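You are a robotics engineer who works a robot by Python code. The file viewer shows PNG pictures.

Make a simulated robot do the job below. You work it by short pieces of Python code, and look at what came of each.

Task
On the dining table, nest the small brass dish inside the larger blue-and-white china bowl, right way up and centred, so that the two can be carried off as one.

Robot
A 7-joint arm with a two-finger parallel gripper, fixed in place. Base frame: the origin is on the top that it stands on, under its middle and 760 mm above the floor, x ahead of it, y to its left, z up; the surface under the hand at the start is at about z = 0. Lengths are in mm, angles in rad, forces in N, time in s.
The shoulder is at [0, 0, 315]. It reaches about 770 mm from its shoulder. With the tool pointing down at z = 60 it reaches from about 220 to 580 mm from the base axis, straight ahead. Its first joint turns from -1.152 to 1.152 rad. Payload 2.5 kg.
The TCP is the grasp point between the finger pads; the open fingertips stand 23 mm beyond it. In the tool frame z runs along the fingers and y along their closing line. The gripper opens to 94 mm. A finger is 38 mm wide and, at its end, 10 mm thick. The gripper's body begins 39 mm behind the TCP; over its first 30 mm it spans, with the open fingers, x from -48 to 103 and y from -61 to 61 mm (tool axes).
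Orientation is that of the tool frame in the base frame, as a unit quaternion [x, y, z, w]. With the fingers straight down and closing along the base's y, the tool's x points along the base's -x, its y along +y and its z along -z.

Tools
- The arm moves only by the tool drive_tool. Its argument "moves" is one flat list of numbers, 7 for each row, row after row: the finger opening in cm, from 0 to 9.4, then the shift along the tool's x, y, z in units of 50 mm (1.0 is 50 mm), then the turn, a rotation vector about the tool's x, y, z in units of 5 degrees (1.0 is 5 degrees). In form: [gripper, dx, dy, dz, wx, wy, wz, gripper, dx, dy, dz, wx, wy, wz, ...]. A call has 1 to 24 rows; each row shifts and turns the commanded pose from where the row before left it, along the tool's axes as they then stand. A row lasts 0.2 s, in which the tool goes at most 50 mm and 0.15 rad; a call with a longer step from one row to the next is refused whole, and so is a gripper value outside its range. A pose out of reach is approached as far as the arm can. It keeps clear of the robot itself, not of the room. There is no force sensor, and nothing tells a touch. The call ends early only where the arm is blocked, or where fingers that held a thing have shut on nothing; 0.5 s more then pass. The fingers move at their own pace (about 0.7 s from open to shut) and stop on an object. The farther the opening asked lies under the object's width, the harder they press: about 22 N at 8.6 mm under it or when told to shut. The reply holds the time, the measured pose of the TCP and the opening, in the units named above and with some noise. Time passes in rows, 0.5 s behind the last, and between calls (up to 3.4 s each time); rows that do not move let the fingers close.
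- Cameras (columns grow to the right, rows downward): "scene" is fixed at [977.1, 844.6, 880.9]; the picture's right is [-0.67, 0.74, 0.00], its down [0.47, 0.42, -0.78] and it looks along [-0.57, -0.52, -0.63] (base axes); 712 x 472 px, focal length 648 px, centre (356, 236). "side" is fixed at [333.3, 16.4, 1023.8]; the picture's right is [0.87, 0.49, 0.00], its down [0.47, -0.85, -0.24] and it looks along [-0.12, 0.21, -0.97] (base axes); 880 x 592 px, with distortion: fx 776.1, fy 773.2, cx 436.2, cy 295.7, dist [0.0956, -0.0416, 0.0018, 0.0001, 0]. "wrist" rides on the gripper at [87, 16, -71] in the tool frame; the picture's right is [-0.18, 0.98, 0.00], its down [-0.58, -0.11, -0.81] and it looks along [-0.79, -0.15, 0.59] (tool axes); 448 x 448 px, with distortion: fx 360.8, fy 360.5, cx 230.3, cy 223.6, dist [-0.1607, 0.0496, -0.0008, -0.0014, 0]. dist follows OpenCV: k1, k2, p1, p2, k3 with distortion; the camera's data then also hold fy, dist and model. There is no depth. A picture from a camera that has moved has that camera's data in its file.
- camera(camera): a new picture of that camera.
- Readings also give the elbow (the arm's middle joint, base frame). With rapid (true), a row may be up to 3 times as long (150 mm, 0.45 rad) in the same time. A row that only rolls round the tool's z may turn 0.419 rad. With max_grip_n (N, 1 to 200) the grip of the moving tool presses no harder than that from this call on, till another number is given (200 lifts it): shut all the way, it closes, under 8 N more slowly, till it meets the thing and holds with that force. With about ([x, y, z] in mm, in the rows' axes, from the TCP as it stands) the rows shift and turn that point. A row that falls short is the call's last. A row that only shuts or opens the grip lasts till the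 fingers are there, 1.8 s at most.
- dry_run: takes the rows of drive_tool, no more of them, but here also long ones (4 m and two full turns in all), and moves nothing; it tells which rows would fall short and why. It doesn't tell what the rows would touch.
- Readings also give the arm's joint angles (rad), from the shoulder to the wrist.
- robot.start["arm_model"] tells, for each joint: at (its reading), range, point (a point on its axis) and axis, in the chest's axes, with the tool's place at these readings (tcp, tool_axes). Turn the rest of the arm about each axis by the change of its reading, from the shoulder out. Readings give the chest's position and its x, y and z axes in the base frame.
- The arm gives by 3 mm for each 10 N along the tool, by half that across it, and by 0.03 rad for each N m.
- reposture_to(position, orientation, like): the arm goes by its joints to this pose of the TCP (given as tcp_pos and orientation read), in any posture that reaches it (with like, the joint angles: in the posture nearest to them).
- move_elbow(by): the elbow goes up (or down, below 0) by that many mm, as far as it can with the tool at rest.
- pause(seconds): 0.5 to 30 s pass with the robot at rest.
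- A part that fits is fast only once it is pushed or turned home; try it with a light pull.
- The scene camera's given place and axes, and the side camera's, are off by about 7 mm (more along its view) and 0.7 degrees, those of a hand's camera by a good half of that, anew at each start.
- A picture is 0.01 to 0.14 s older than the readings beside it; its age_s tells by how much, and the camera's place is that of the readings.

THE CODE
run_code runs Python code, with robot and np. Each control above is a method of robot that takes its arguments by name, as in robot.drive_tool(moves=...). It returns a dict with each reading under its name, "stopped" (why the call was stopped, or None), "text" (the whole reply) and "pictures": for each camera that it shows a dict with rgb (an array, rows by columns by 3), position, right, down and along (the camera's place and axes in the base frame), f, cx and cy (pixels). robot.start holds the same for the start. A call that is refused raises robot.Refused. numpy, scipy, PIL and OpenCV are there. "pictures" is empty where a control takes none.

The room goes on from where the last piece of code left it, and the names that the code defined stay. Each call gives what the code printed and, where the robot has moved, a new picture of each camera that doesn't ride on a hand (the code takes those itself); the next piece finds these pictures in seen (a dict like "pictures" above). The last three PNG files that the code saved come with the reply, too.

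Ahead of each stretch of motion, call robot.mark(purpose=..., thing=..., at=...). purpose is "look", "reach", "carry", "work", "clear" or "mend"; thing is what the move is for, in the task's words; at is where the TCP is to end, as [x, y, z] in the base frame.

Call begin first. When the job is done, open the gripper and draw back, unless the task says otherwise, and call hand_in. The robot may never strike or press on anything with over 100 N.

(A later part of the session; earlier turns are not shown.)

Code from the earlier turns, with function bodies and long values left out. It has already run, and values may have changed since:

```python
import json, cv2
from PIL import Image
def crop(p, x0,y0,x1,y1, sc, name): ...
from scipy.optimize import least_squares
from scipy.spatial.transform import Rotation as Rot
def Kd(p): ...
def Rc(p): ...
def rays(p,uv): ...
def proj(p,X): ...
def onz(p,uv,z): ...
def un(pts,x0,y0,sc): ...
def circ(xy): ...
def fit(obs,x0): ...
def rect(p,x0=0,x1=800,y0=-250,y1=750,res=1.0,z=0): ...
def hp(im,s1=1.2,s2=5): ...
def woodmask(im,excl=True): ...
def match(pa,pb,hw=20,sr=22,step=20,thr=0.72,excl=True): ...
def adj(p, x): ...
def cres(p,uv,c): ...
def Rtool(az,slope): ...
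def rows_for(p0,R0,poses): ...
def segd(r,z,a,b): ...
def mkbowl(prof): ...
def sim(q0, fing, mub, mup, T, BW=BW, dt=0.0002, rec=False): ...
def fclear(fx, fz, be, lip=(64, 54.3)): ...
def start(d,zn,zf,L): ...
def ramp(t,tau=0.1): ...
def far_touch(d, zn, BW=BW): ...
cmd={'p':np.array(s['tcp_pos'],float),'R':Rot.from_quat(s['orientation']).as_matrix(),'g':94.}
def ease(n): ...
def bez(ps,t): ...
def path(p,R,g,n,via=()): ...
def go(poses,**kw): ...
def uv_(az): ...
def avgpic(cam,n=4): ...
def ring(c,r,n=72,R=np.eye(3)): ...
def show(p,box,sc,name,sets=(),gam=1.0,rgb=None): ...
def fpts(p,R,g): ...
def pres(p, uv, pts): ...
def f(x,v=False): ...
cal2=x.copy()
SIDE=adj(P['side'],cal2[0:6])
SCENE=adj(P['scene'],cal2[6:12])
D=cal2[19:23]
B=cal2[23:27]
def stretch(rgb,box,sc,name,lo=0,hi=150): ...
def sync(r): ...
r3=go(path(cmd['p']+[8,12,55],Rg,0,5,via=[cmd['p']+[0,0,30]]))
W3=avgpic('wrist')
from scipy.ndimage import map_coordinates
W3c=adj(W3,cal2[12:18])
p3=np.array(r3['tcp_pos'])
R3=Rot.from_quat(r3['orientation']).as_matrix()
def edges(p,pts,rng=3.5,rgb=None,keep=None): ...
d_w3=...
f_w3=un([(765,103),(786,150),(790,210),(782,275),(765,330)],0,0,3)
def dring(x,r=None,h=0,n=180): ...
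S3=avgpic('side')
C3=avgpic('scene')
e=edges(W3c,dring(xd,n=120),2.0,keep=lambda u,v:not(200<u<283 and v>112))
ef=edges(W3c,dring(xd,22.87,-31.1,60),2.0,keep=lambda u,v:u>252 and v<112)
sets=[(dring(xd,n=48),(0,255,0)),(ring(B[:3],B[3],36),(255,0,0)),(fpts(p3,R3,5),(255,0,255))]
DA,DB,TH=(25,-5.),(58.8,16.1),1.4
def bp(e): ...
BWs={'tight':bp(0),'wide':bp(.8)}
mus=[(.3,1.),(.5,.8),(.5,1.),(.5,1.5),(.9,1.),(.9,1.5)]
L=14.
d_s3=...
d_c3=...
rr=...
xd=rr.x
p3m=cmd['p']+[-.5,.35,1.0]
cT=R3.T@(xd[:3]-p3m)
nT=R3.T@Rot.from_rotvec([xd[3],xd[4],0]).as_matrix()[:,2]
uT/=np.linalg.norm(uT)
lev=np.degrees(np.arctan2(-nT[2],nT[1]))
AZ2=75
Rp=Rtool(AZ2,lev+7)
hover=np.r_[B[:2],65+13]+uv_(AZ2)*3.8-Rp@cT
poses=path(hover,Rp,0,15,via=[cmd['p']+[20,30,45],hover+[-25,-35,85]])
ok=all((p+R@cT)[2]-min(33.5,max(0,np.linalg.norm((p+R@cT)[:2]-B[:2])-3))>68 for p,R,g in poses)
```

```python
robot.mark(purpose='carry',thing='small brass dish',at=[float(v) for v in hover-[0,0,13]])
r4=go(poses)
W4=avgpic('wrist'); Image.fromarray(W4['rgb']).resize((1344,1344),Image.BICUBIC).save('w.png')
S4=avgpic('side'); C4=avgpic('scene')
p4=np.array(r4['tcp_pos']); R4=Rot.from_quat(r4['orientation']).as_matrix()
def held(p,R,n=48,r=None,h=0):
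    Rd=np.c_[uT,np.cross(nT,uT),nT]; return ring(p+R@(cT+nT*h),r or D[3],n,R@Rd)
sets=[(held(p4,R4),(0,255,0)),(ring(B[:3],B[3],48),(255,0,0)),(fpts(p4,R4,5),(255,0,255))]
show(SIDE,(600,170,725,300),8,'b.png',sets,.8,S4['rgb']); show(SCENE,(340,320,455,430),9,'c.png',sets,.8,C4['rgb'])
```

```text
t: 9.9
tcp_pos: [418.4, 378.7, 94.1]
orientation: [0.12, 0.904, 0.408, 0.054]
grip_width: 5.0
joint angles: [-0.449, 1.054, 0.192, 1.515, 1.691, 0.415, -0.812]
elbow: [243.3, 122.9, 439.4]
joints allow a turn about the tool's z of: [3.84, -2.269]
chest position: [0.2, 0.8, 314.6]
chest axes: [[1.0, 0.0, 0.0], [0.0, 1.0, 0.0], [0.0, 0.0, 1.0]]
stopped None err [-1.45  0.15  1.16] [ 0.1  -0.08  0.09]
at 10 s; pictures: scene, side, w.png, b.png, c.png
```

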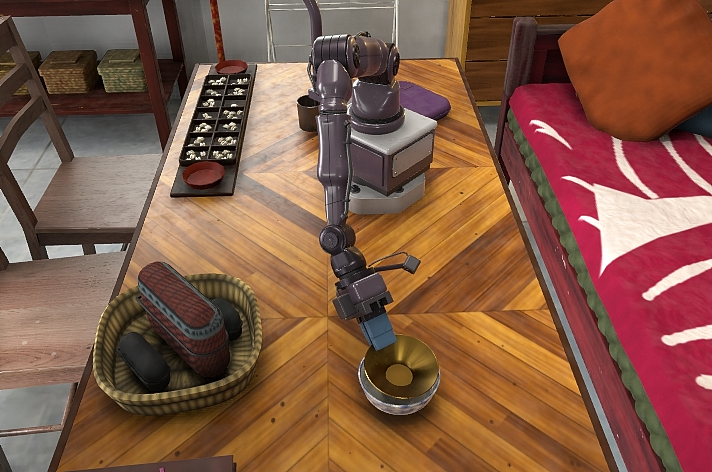

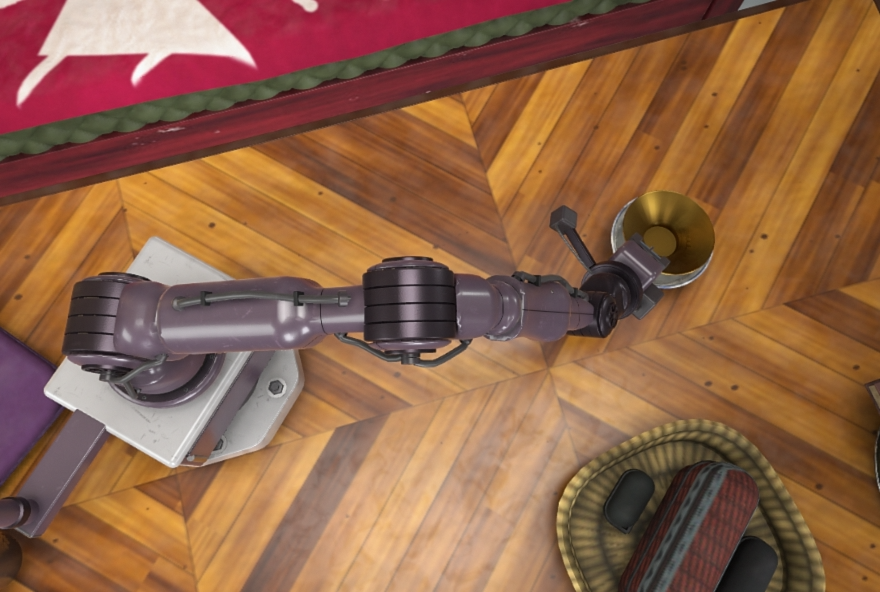

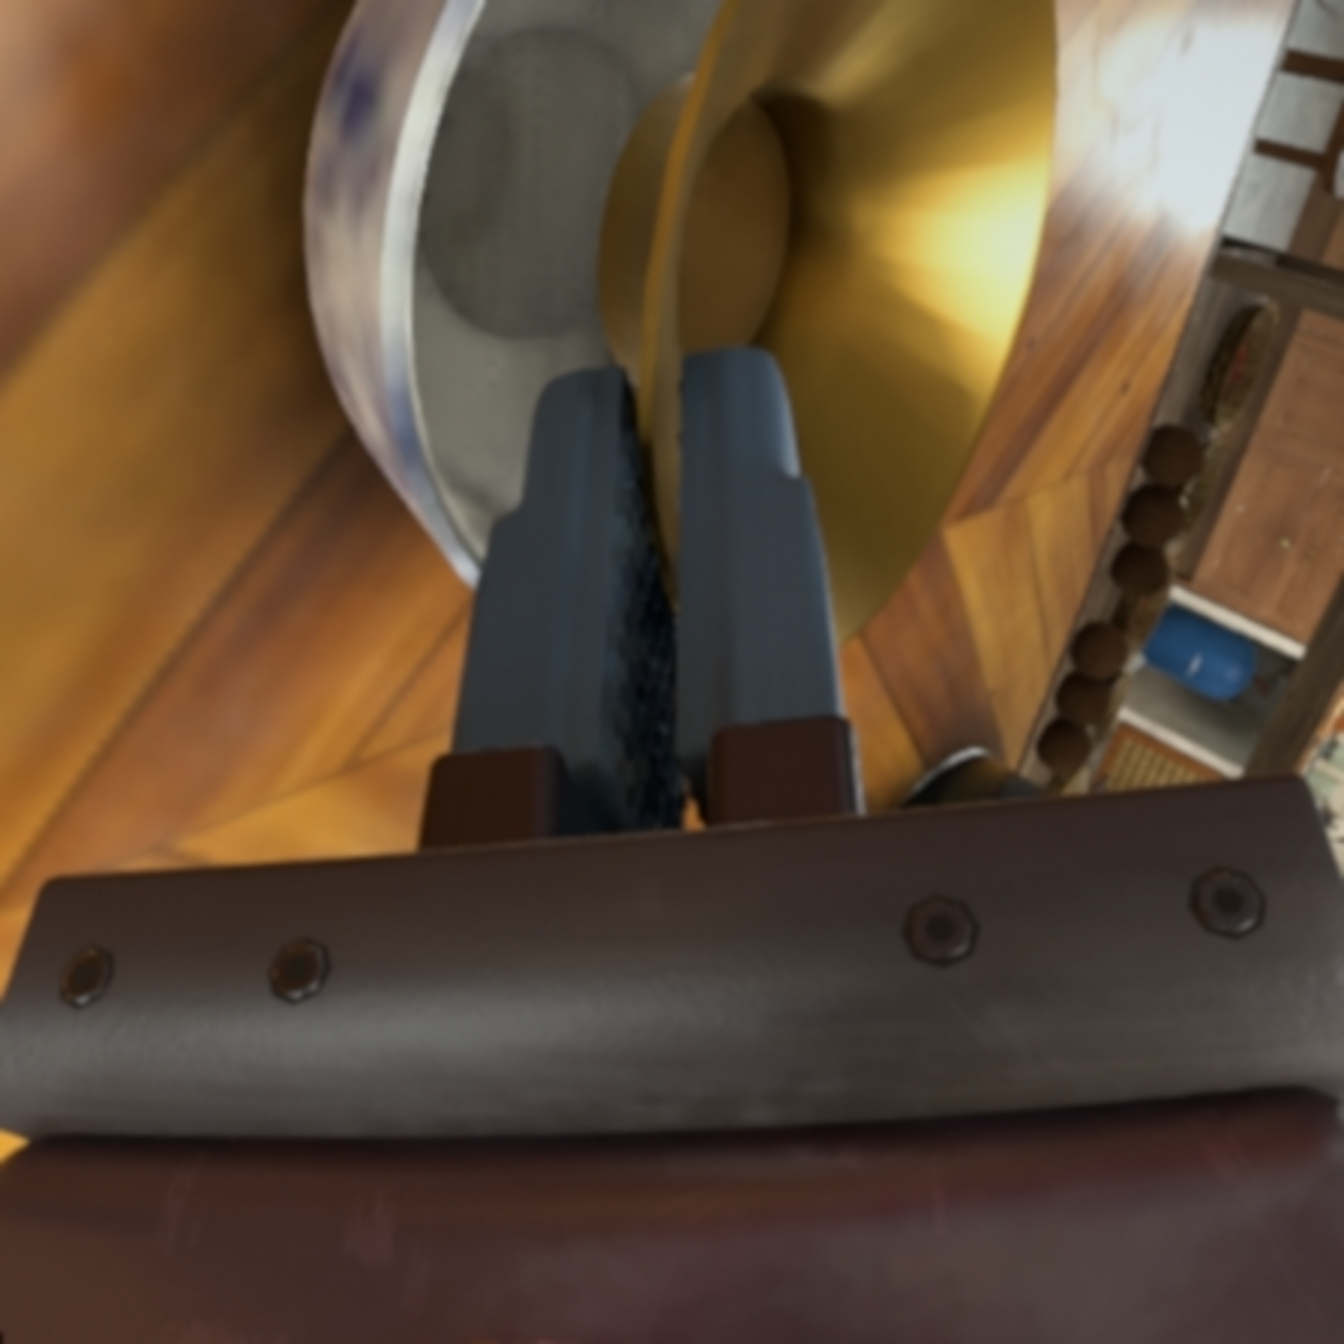

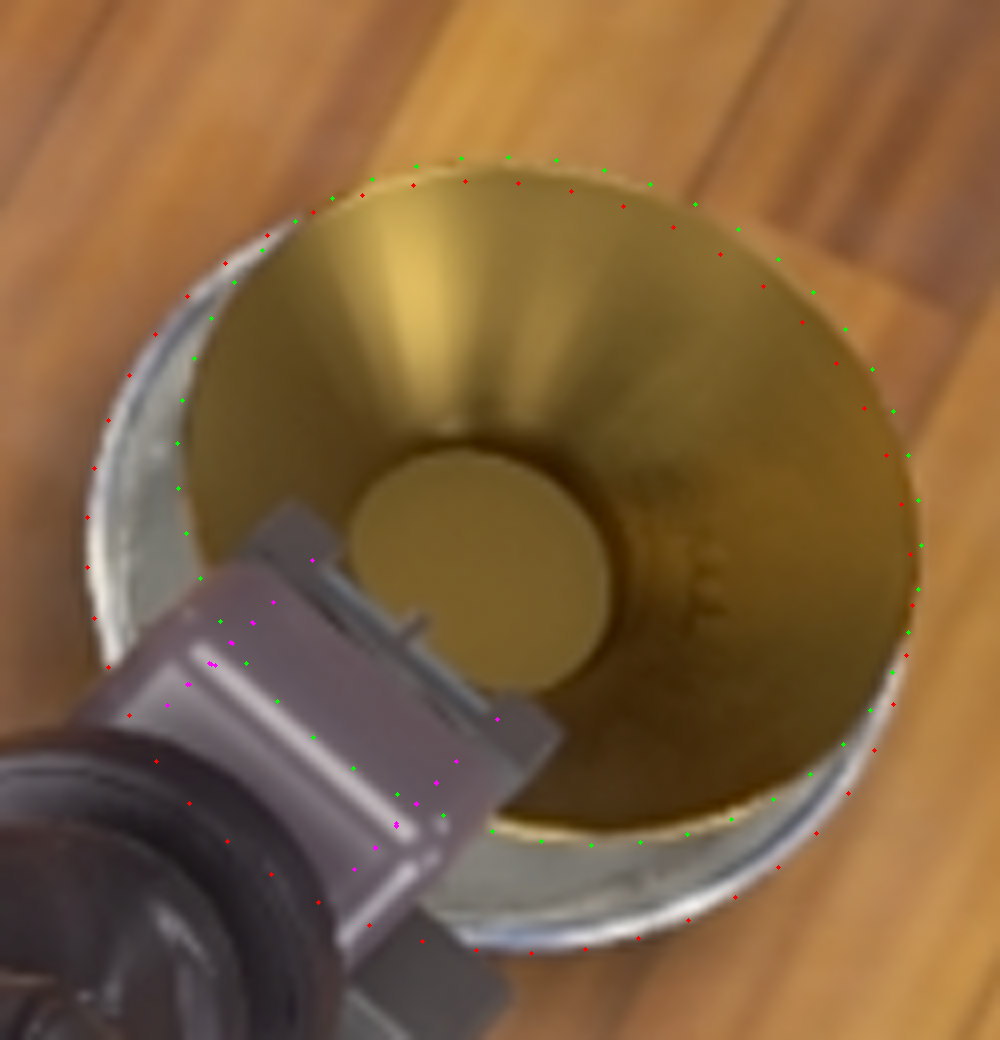

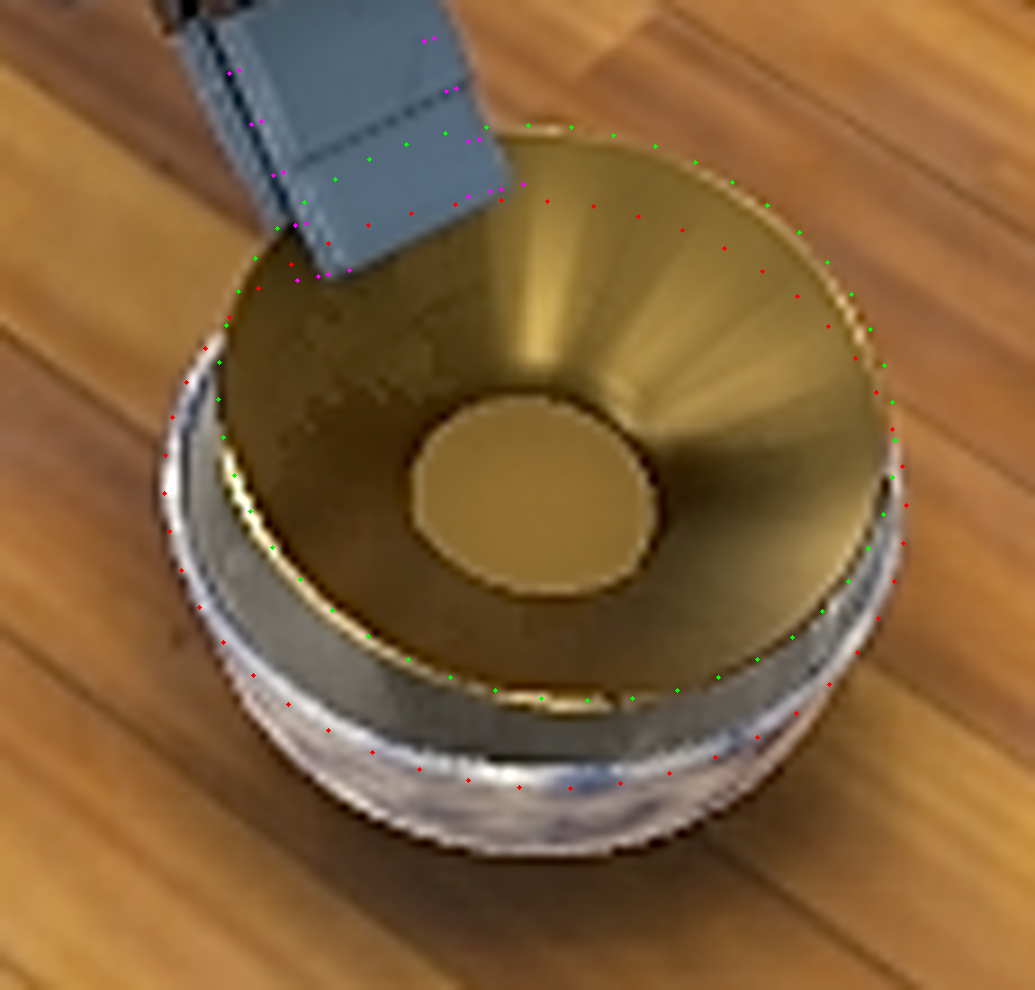

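```python
W4c=adj(W4,cal2[12:18])
d_s4=un([(500,163),(620,178),(740,236),(840,330),(900,440),(920,550),(900,660),(840,755),(740,818),(620,843),(510,836),(197,555),(182,440),(210,325),(290,230),(390,178)],600,170,8)
f_s4=un([(460,449),(560,485),(611,580),(575,670),(350,530),(385,468)],600,170,8)
d_c4=un([(540,124),(650,145),(750,195),(830,272),(880,370),(889,460),(855,570),(780,650),(680,697),(570,711),(450,686),(340,622),(262,545),(218,440),(220,340),(260,255)],340,320,9)
f_c4=un([(525,395),(615,425),(657,505),(620,575),(545,596),(455,565),(412,485),(445,418)],340,320,9)
c4=p4+R4@cT; n4=R4@nT; xp=np.r_[c4,-n4[1],n4[0]]
rr=least_squares(lambda x:np.r_[pres(SIDE,d_s4,dring(x))/.5,pres(SCENE,d_c4,dring(x))/.5,pres(SIDE,f_s4,dring(x,22.4,-31.1))/.5,pres(SCENE,f_c4,dring(x,22.4,-31.1))/.5,(x[3:]-xp[3:])/.01],xp,x_scale=[1,1,1,.02,.02]); x4=rr.x
U=uv_(AZ2); V=uv_(AZ2+90)
def loc(p): q=np.array(p)-np.r_[B[:2],0]; return np.array([q@U,q@V,q[2]])
print('pred',loc(c4),np.degrees(xp[3:]),'seen',loc(x4[:3]),np.degrees(x4[3:]),np.std(rr.fun))
# bowl lip in the wrist picture
lip_in=un([(483,8),(455,70),(432,150),(417,230),(412,320),(417,400),(432,470),(460,535)],0,0,3)
lip_out=un([(440,8),(415,75),(392,160),(380,250),(379,330),(425,520),(465,578)],0,0,3)
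belly=un([(350,15),(318,110),(304,210),(312,320),(345,405)],0,0,3)
for z in (58,57,56,55,54,53): print(z,np.linalg.norm(onz(W4c,lip_in,z)[:,:2]-B[:2],axis=1).round(1),np.linalg.norm(onz(W4c,lip_out,z)[:,:2]-B[:2],axis=1).round(1))
sets=[(held(p4,R4),(0,255,0)),(ring(B[:3],B[3],120),(255,0,0)),(ring([B[0],B[1],5.8],27.4,40),(255,0,0)),(fpts(p4,R4,5),(255,0,255))]
show(W4c,(90,0,260,220),6,'a.png',sets,.8)
sets=[(ring(B[:3],B[3],48),(255,0,0)),(ring(B[:3]+[0,0,1],62.5,48),(0,160,0))]
show(SIDE,(600,180,725,300),9,'b.png',sets,1.6)
```

```text
pred [ 3.54  1.32 79.06] [-6.87  1.73] seen [ 3.54  0.75 78.82] [-7.66  2.4 ] 0.6821372833542769
58 [65.5 65.8 65.8 65.9 65.8 65.9 65.9 65.6] [70.1 70.2 70.4 70.3 70.1 69.  68. ]
57 [64.8 65.1 65.  65.1 65.1 65.2 65.3 65.2] [69.5 69.5 69.7 69.6 69.4 68.6 67.7]
56 [64.1 64.3 64.3 64.4 64.4 64.6 64.8 64.8] [68.8 68.8 68.9 68.9 68.8 68.1 67.5]
55 [63.3 63.6 63.5 63.6 63.7 64.  64.3 64.4] [68.1 68.1 68.2 68.2 68.1 67.7 67.2]
54 [62.6 62.8 62.7 62.9 63.  63.4 63.8 64.1] [67.4 67.4 67.5 67.5 67.5 67.3 67. ]
53 [61.9 62.1 62.  62.1 62.3 62.7 63.3 63.7] [66.7 66.7 66.8 66.8 66.8 66.9 66.8]
at 10 s; pictures: a.png, b.png
```

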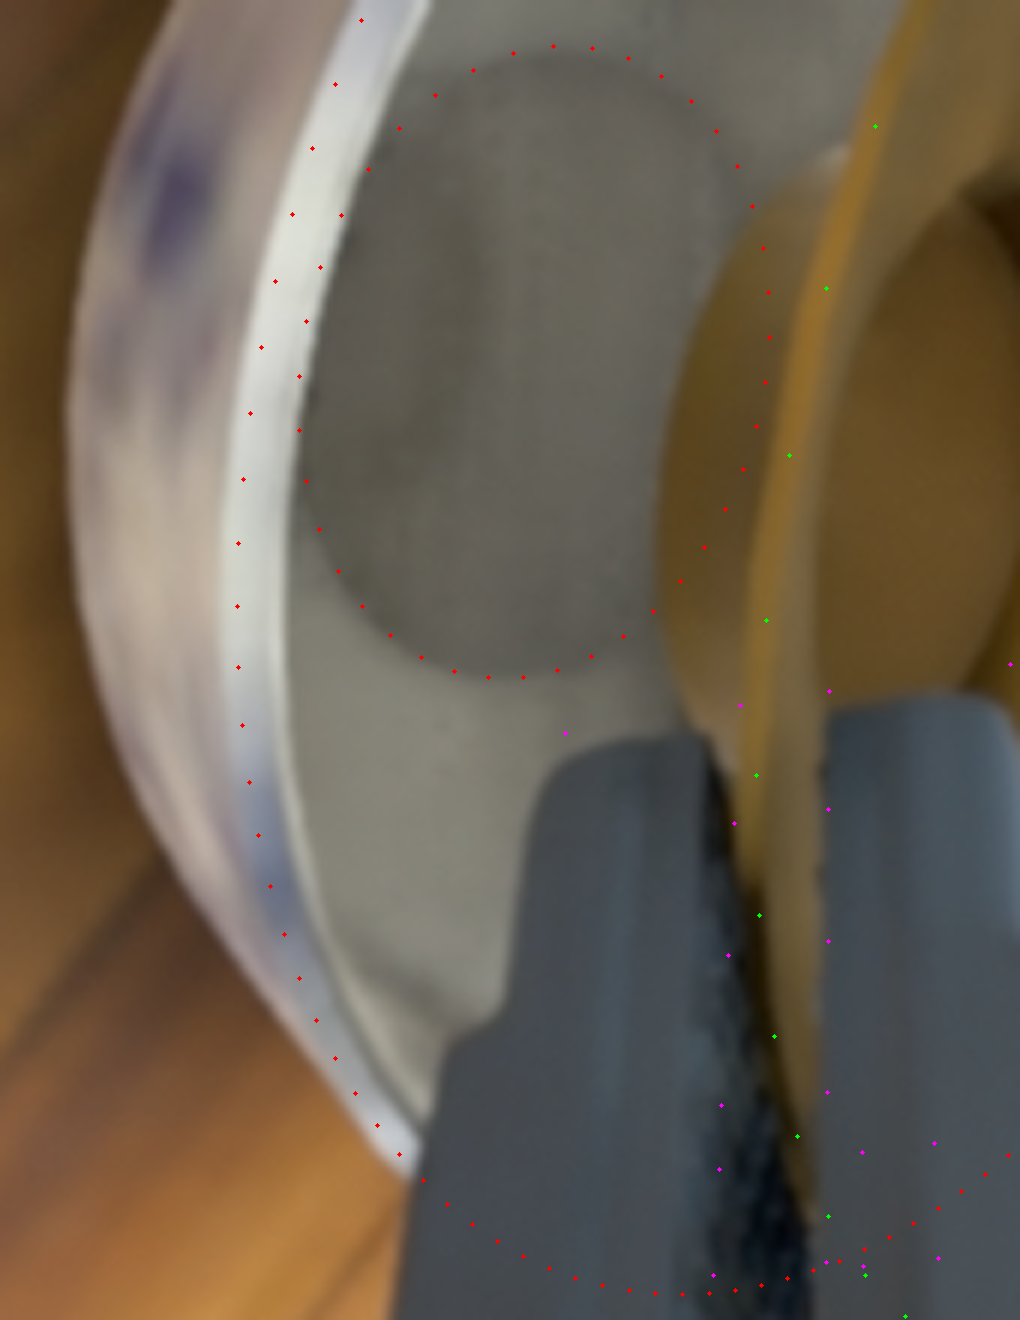

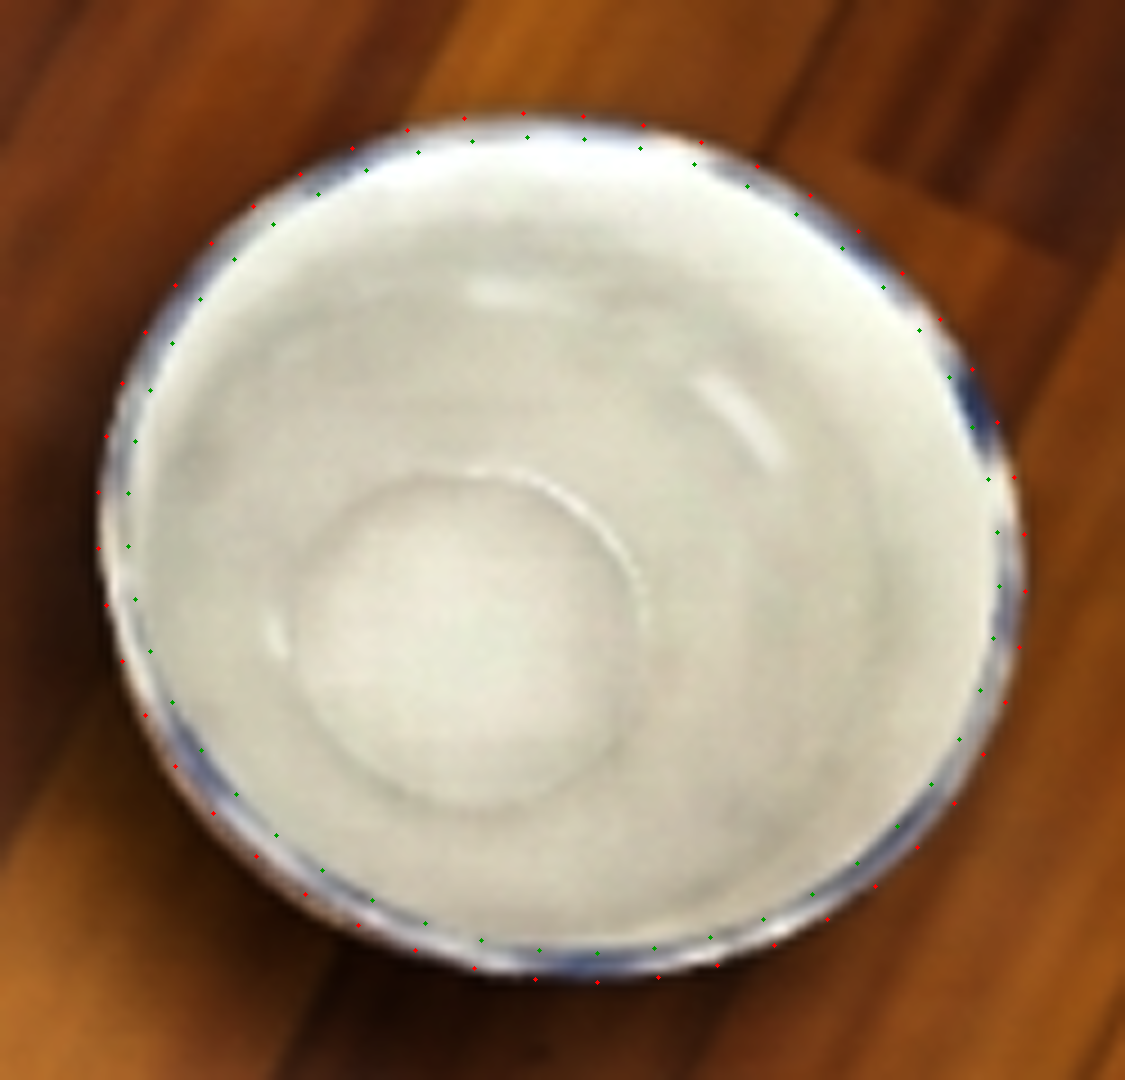

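```python
def bp2(e,h=0): return mkbowl([(0,4),(27,4),(36,6.5),(44,11),(53.5+e,21),(57.4+e,30),(60.3+e,40),(62.2+e,48.5),(63.6+e/2,51.8+h),(65+e/2,53.6+h)])
BWs={'thick':bp2(-1.2,.4),'nom':bp2(0),'wide':bp2(.8)}
mus=[(.3,1.),(.5,.8),(.5,1.),(.5,1.5),(.9,1.),(.9,1.5)]; L=13.5
strat=[(42,100,20),(70,40,0),(70,150,20),(78,40,0),(78,150,20),(85,40,0),(85,150,20),(85,250,15)]
ds=(2.5,3.5,4.5,5.5); res={}
for name,bw in BWs.items():
    zf={d:far_touch(d,73.5,bw) for d in ds}
    cases=[(d,73.5,zf[d])+st for st in strat for d in ds]
    A=np.array([c+m for c in cases for m in mus],float)
    q0,be0,ex=start(A[:,0],A[:,1],A[:,2],L)
    def fing(t):
        f=np.clip((t-.15)/1.0,0,1); be=be0+(np.radians(A[:,3])-be0)*f; sft=A[:,4]*ramp(t-1.2); a=np.radians(A[:,5])
        return ex+L*np.cos(be)-TH*np.sin(be)-sft*np.cos(a),A[:,1]-L*np.sin(be)-TH*np.cos(be)+sft*np.sin(a),be,np.full(len(A),min(5+t*130,32))
    q,fm,lg=sim(q0,fing,A[:,6],A[:,7],2.0,bw,rec=True)
    vmax=(-np.diff(lg[:,:,1],axis=0)/.02).max(0)
    res[name]=(np.degrees(q[:,2]).reshape(len(strat),len(ds),-1),vmax.reshape(len(strat),len(ds),-1)); print(name,'seat',np.median(q[:,1])+16)
for i,st in enumerate(strat):
    T=np.stack([res[k][0][i] for k in res],1).reshape(len(ds),-1); Vm=np.stack([res[k][1][i] for k in res],1).reshape(len(ds),-1)
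    print(st,'mean|tilt|',np.abs(T).mean(1).round(1),'min',T.min(1).round(0),'max',T.max(1).round(0),'speed',Vm.mean(1).round(0))
```

```text
thick seat 51.41818358034529
nom seat 47.73617483739138
wide seat 44.22152473033843
(42, 100, 20) mean|tilt| [14.3 14.6 14.4 12.9] min [-20. -21. -22. -24.] max [-6. -6.  4. 10.] speed [187. 204. 228. 282.]
(70, 40, 0) mean|tilt| [11.7  8.7  8.7  7.5] min [-19. -19. -20.   5.] max [ 1.  4.  7. 10.] speed [161. 243. 270. 297.]
(70, 150, 20) mean|tilt| [11.3  9.3  8.9  7.8] min [-22. -24. -23.   5.] max [ 1.  5.  7. 11.] speed [198. 292. 315. 330.]
(78, 40, 0) mean|tilt| [10.1  7.1  7.9  8.1] min [-18. -18. -19.   5.] max [ 2.  5.  7. 12.] speed [164. 257. 267. 315.]
(78, 150, 20) mean|tilt| [9.5 7.3 6.4 8.6] min [-20. -21. -14.   5.] max [ 2.  6.  8. 12.] speed [203. 298. 327. 330.]
(85, 40, 0) mean|tilt| [8.7 6.1 6.6 8.9] min [-17. -16. -16.   5.] max [ 2.  6.  8. 13.] speed [183. 267. 310. 299.]
(85, 150, 20) mean|tilt| [7.6 4.8 5.6 9.1] min [-17. -14.  -1.   5.] max [ 2.  7.  9. 13.] speed [214. 316. 337. 339.]
(85, 250, 15) mean|tilt| [6.2 2.3 4.5 8.6] min [-13.  -6.   0.   4.] max [ 1.  4.  8. 13.] speed [259. 353. 349. 372.]
at 10 s; pictures: none, as the robot has not moved
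```

```python
bias=np.array([-1.0,0.2,1.0])   # reading minus my running command
Rp2=Rtool(AZ2,lev+8.0); place=np.r_[B[:2],65.2]+U*3.8-Rp2@cT-bias
robot.mark(purpose='carry',thing='small brass dish',at=[float(v) for v in place+bias])
r5=go(path(place,Rp2,0,4))
W5=avgpic('wrist'); S5=avgpic('side'); C5=avgpic('scene')
p5=np.array(r5['tcp_pos']); R5=Rot.from_quat(r5['orientation']).as_matrix()
print(loc(p5+R5@cT),'near edge',loc(p5+R5@(cT-uT*D[3])),'far edge',loc(p5+R5@(cT+uT*D[3])))
sets=[(held(p5,R5),(0,255,0)),(ring(B[:3],B[3],48),(255,0,0))]
show(adj(W5,cal2[12:18]),(100,0,380,260),4,'a.png',sets,.8)
show(SIDE,(600,170,725,300),8,'b.png',sets,.8,S5['rgb']); show(SCENE,(340,320,455,430),9,'c.png',sets,.8,C5['rgb'])
```

```text
t: 11.2
tcp_pos: [420.4, 377.1, 81.1]
orientation: [0.118, 0.907, 0.401, 0.055]
grip_width: 5.0
joint angles: [-0.454, 1.089, 0.185, 1.485, 1.676, 0.412, -0.803]
elbow: [248.2, 124.5, 431.0]
joints allow a turn about the tool's z of: [3.665, -2.269]
chest position: [0.2, 0.8, 314.6]
chest axes: [[1.0, 0.0, 0.0], [0.0, 1.0, 0.0], [0.0, 0.0, 1.0]]
stopped None err [-0.52 -1.51  0.85] [-0.06 -0.16 -0.25]
[ 2.29 -0.94 65.13] near edge [-57.27  -0.94  73.43] far edge [61.84 -0.93 56.83]
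at 11 s; pictures: scene, side, a.png, b.png, c.png
```

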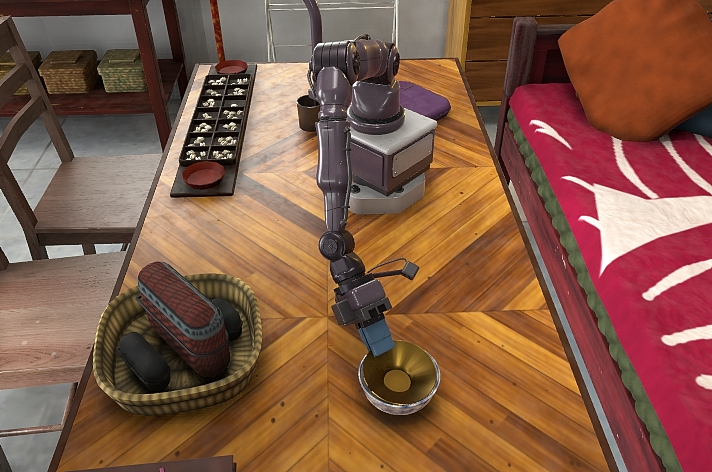

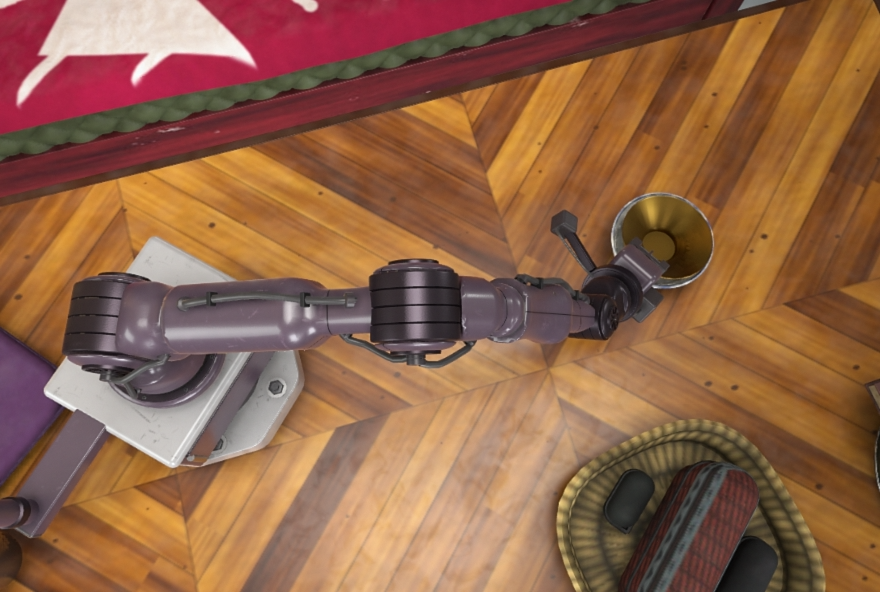

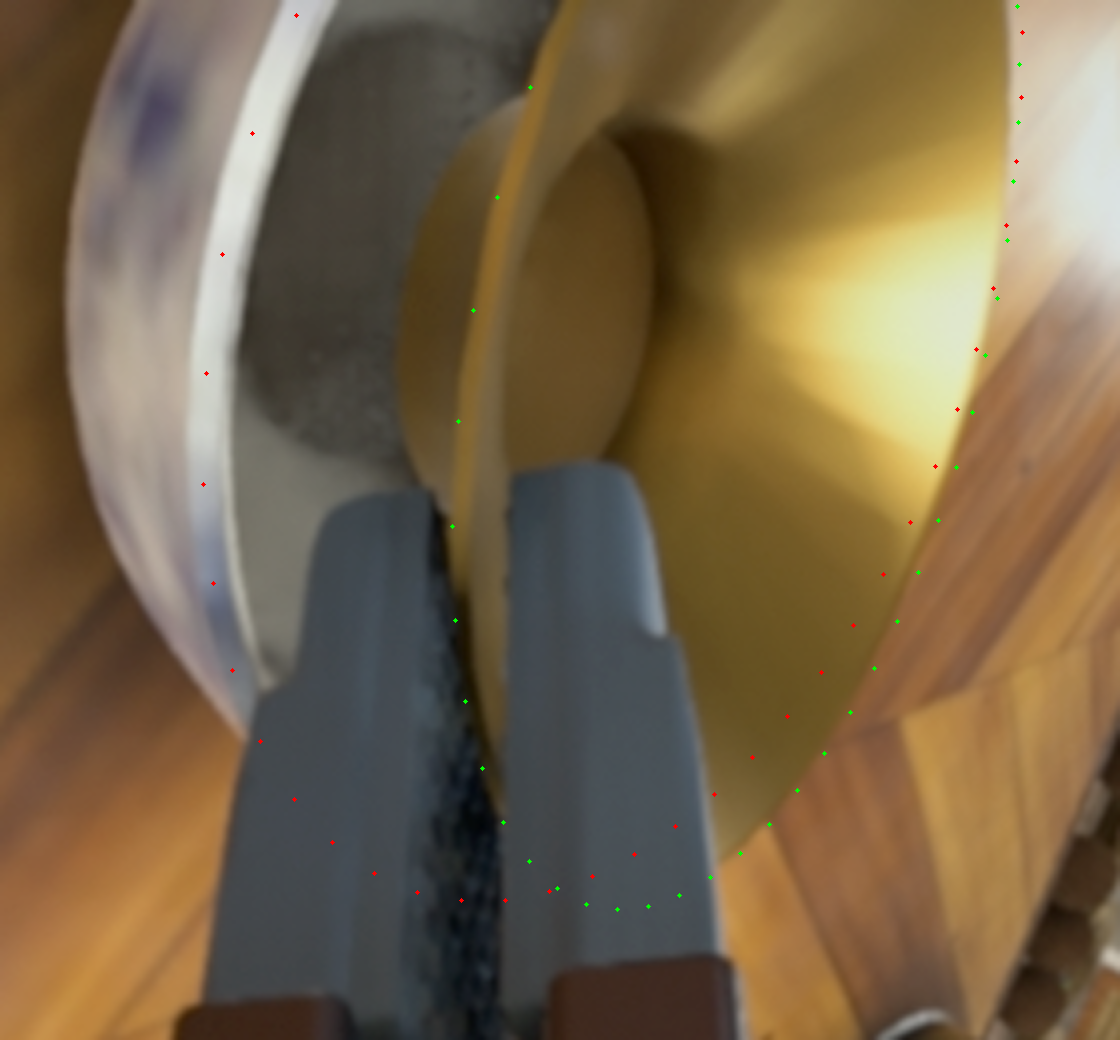

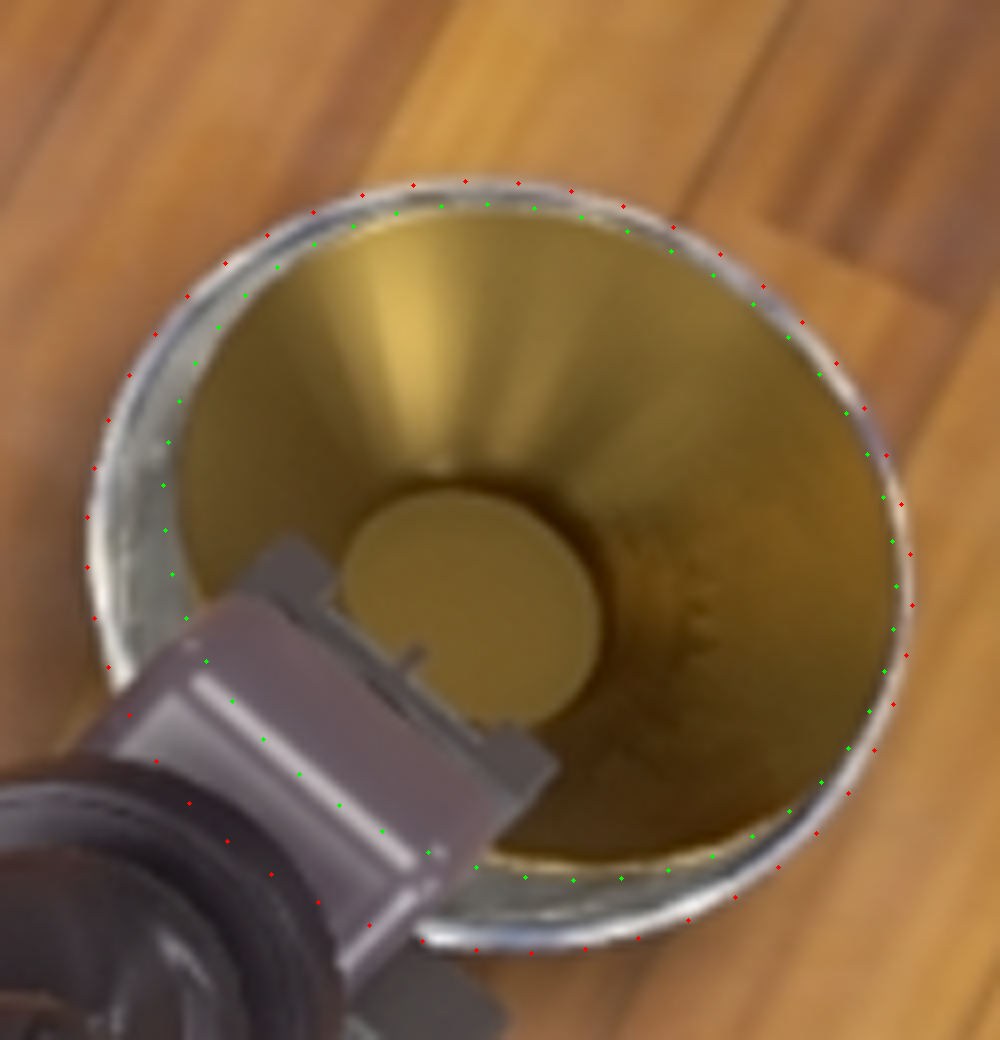

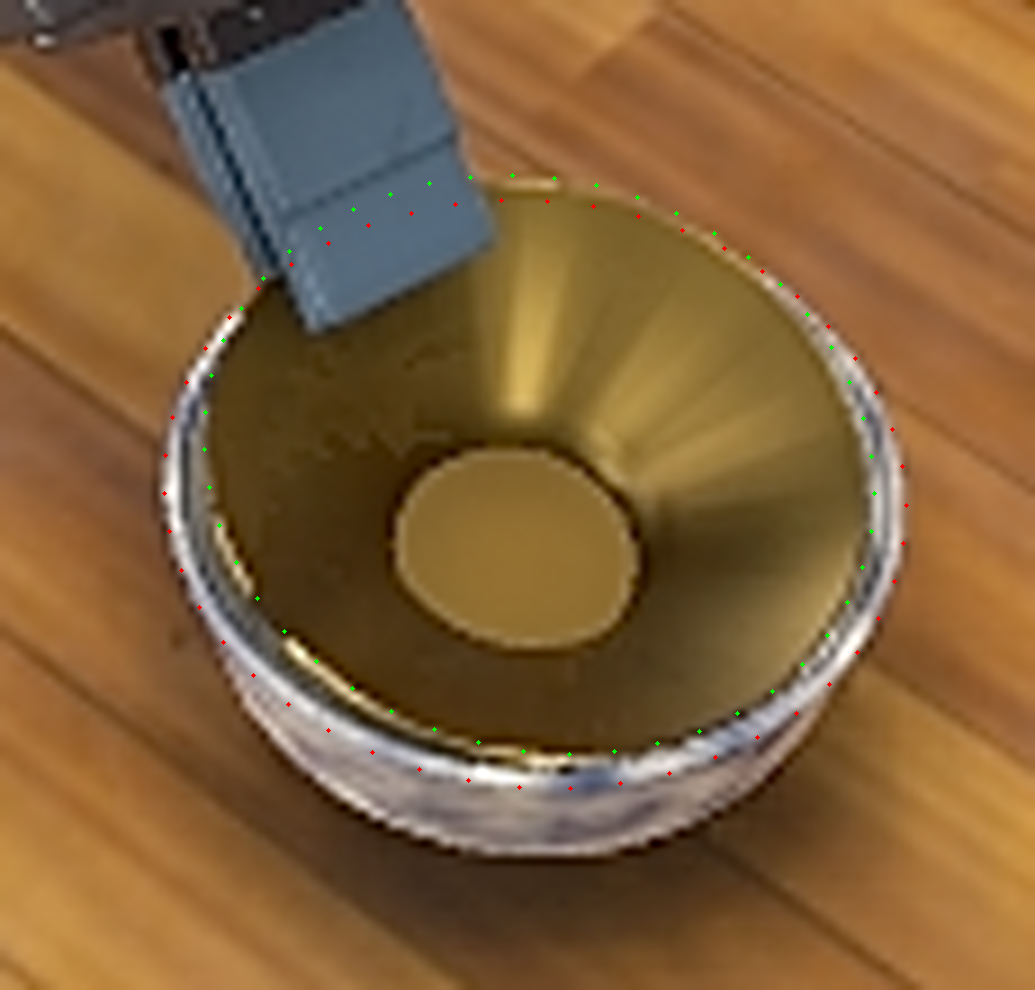

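```python
def floor_edges(p,rgb,x,rng=1.5):
    return edges(p,dring(x,22.4,-31.1,40),rng,rgb)
f_s5=un([(450,489),(552,526),(600,618),(567,708),(341,572),(376,508)],600,170,8)
d_s5=un([(490,203),(610,220),(730,280),(825,372),(880,475),(900,580),(884,690),(828,788),(730,848),(610,874),(505,867),(195,598),(178,480),(204,368),(282,270),(385,218)],600,170,8)
f_c5=un([(508,447),(598,477),(638,556),(603,627),(528,649),(437,617),(394,537),(427,470)],340,320,9)
d_c5=un([(525,180),(635,201),(735,252),(812,328),(861,425),(870,515),(836,625),(760,706),(660,752),(550,768),(432,742),(322,678),(244,600),(206,495),(206,396),(243,313)],340,320,9)
c5=p5+R5@cT; n5=R5@nT; xp=np.r_[c5,-n5[1],n5[0]]
rr=least_squares(lambda x:np.r_[pres(SIDE,d_s5,dring(x))/.5,pres(SCENE,d_c5,dring(x))/.5,pres(SIDE,f_s5,dring(x,22.4,-31.1))/.5,pres(SCENE,f_c5,dring(x,22.4,-31.1))/.5,(x[3:]-xp[3:])/.01],xp,x_scale=[1,1,1,.02,.02]); x5=rr.x
print('pred',loc(c5),np.degrees(xp[3:]),'seen',loc(x5[:3]),np.degrees(x5[3:]),np.std(rr.fun))
# has the dish turned in the hand (a touch)?
for Wa in (W3,W4,W5):
    g=Wa['rgb'][20:60,340:365,2].astype(float).mean(0); dg=np.diff(g); k=dg.argmax(); print(340.5+(dg[k-2:k+3]*np.arange(k-2,k+3)).sum()/dg[k-2:k+3].sum(),end=' ')
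```

```text
pred [ 2.29 -0.94 65.13] [-7.75  1.62] seen [ 3.54 -2.1  65.53] [-8.45  2.36] 0.7383320600067632
343.5386178861789 351.4742477636216 351.55449141347424
at 11 s; pictures: none, as the robot has not moved
```

```python
G=20.5
def piv(g): return np.array([0,-g/2,8.1])
E=cmd['p']+cmd['R']@piv(5)+V*1.2+U*0.5+[0,0,0.5]
b0=lev+8.0; bf=83.
pA=E-Rp2@piv(G)
poses=[((cmd['p']+pA)/2+V*.6,Rp2,0),(pA,Rp2,G)]
for f_ in ease(8):
    R=Rtool(AZ2,b0+(bf-b0)*f_); poses.append((E-R@piv(G),R,G))
pB,Rf,_=poses[-1]
poses+=[(pB-U*38+[0,0,14],Rf,G),(pB-U*48+[0,0,30],Rf,G),(pB-U*50+[0,0,37],Rf,G)]
t=robot.dry_run(moves=rows_for(cmd['p'],cmd['R'],poses))['text']; print(t)
if 'every row is in reach' in t:
    robot.mark(purpose='clear',thing='small brass dish',at=[float(v) for v in poses[-1][0]])
    r6=go(poses)
    W6=avgpic('wrist'); S6=avgpic('side'); C6=avgpic('scene')
    sets=[(ring(B[:3],B[3],48),(255,0,0))]
    show(adj(W6,cal2[12:18]),(100,0,448,280),4,'a.png',sets,.8)
    show(SIDE,(600,170,725,300),8,'b.png',sets,.8,S6['rgb']); show(SCENE,(340,320,455,430),9,'c.png',sets,.8,C6['rgb'])
```

```text
every row is in reach
t: 14.3
tcp_pos: [409.7, 342.3, 121.1]
orientation: [0.13, 0.99, 0.061, 0.007]
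grip_width: 20.9
joint angles: [-0.935, 1.042, -0.457, 1.255, 0.614, 0.883, 0.578]
elbow: [170.9, 209.4, 444.6]
joints allow a turn about the tool's z of: [2.443, -4.363]
chest position: [0.2, 0.8, 314.6]
chest axes: [[1.0, 0.0, 0.0], [0.0, 1.0, 0.0], [0.0, 0.0, 1.0]]
stopped None err [-0.74 -1.84  1.37] [-0.04  0.12 -0.03]
at 14 s; pictures: scene, side, a.png, b.png, c.png
```

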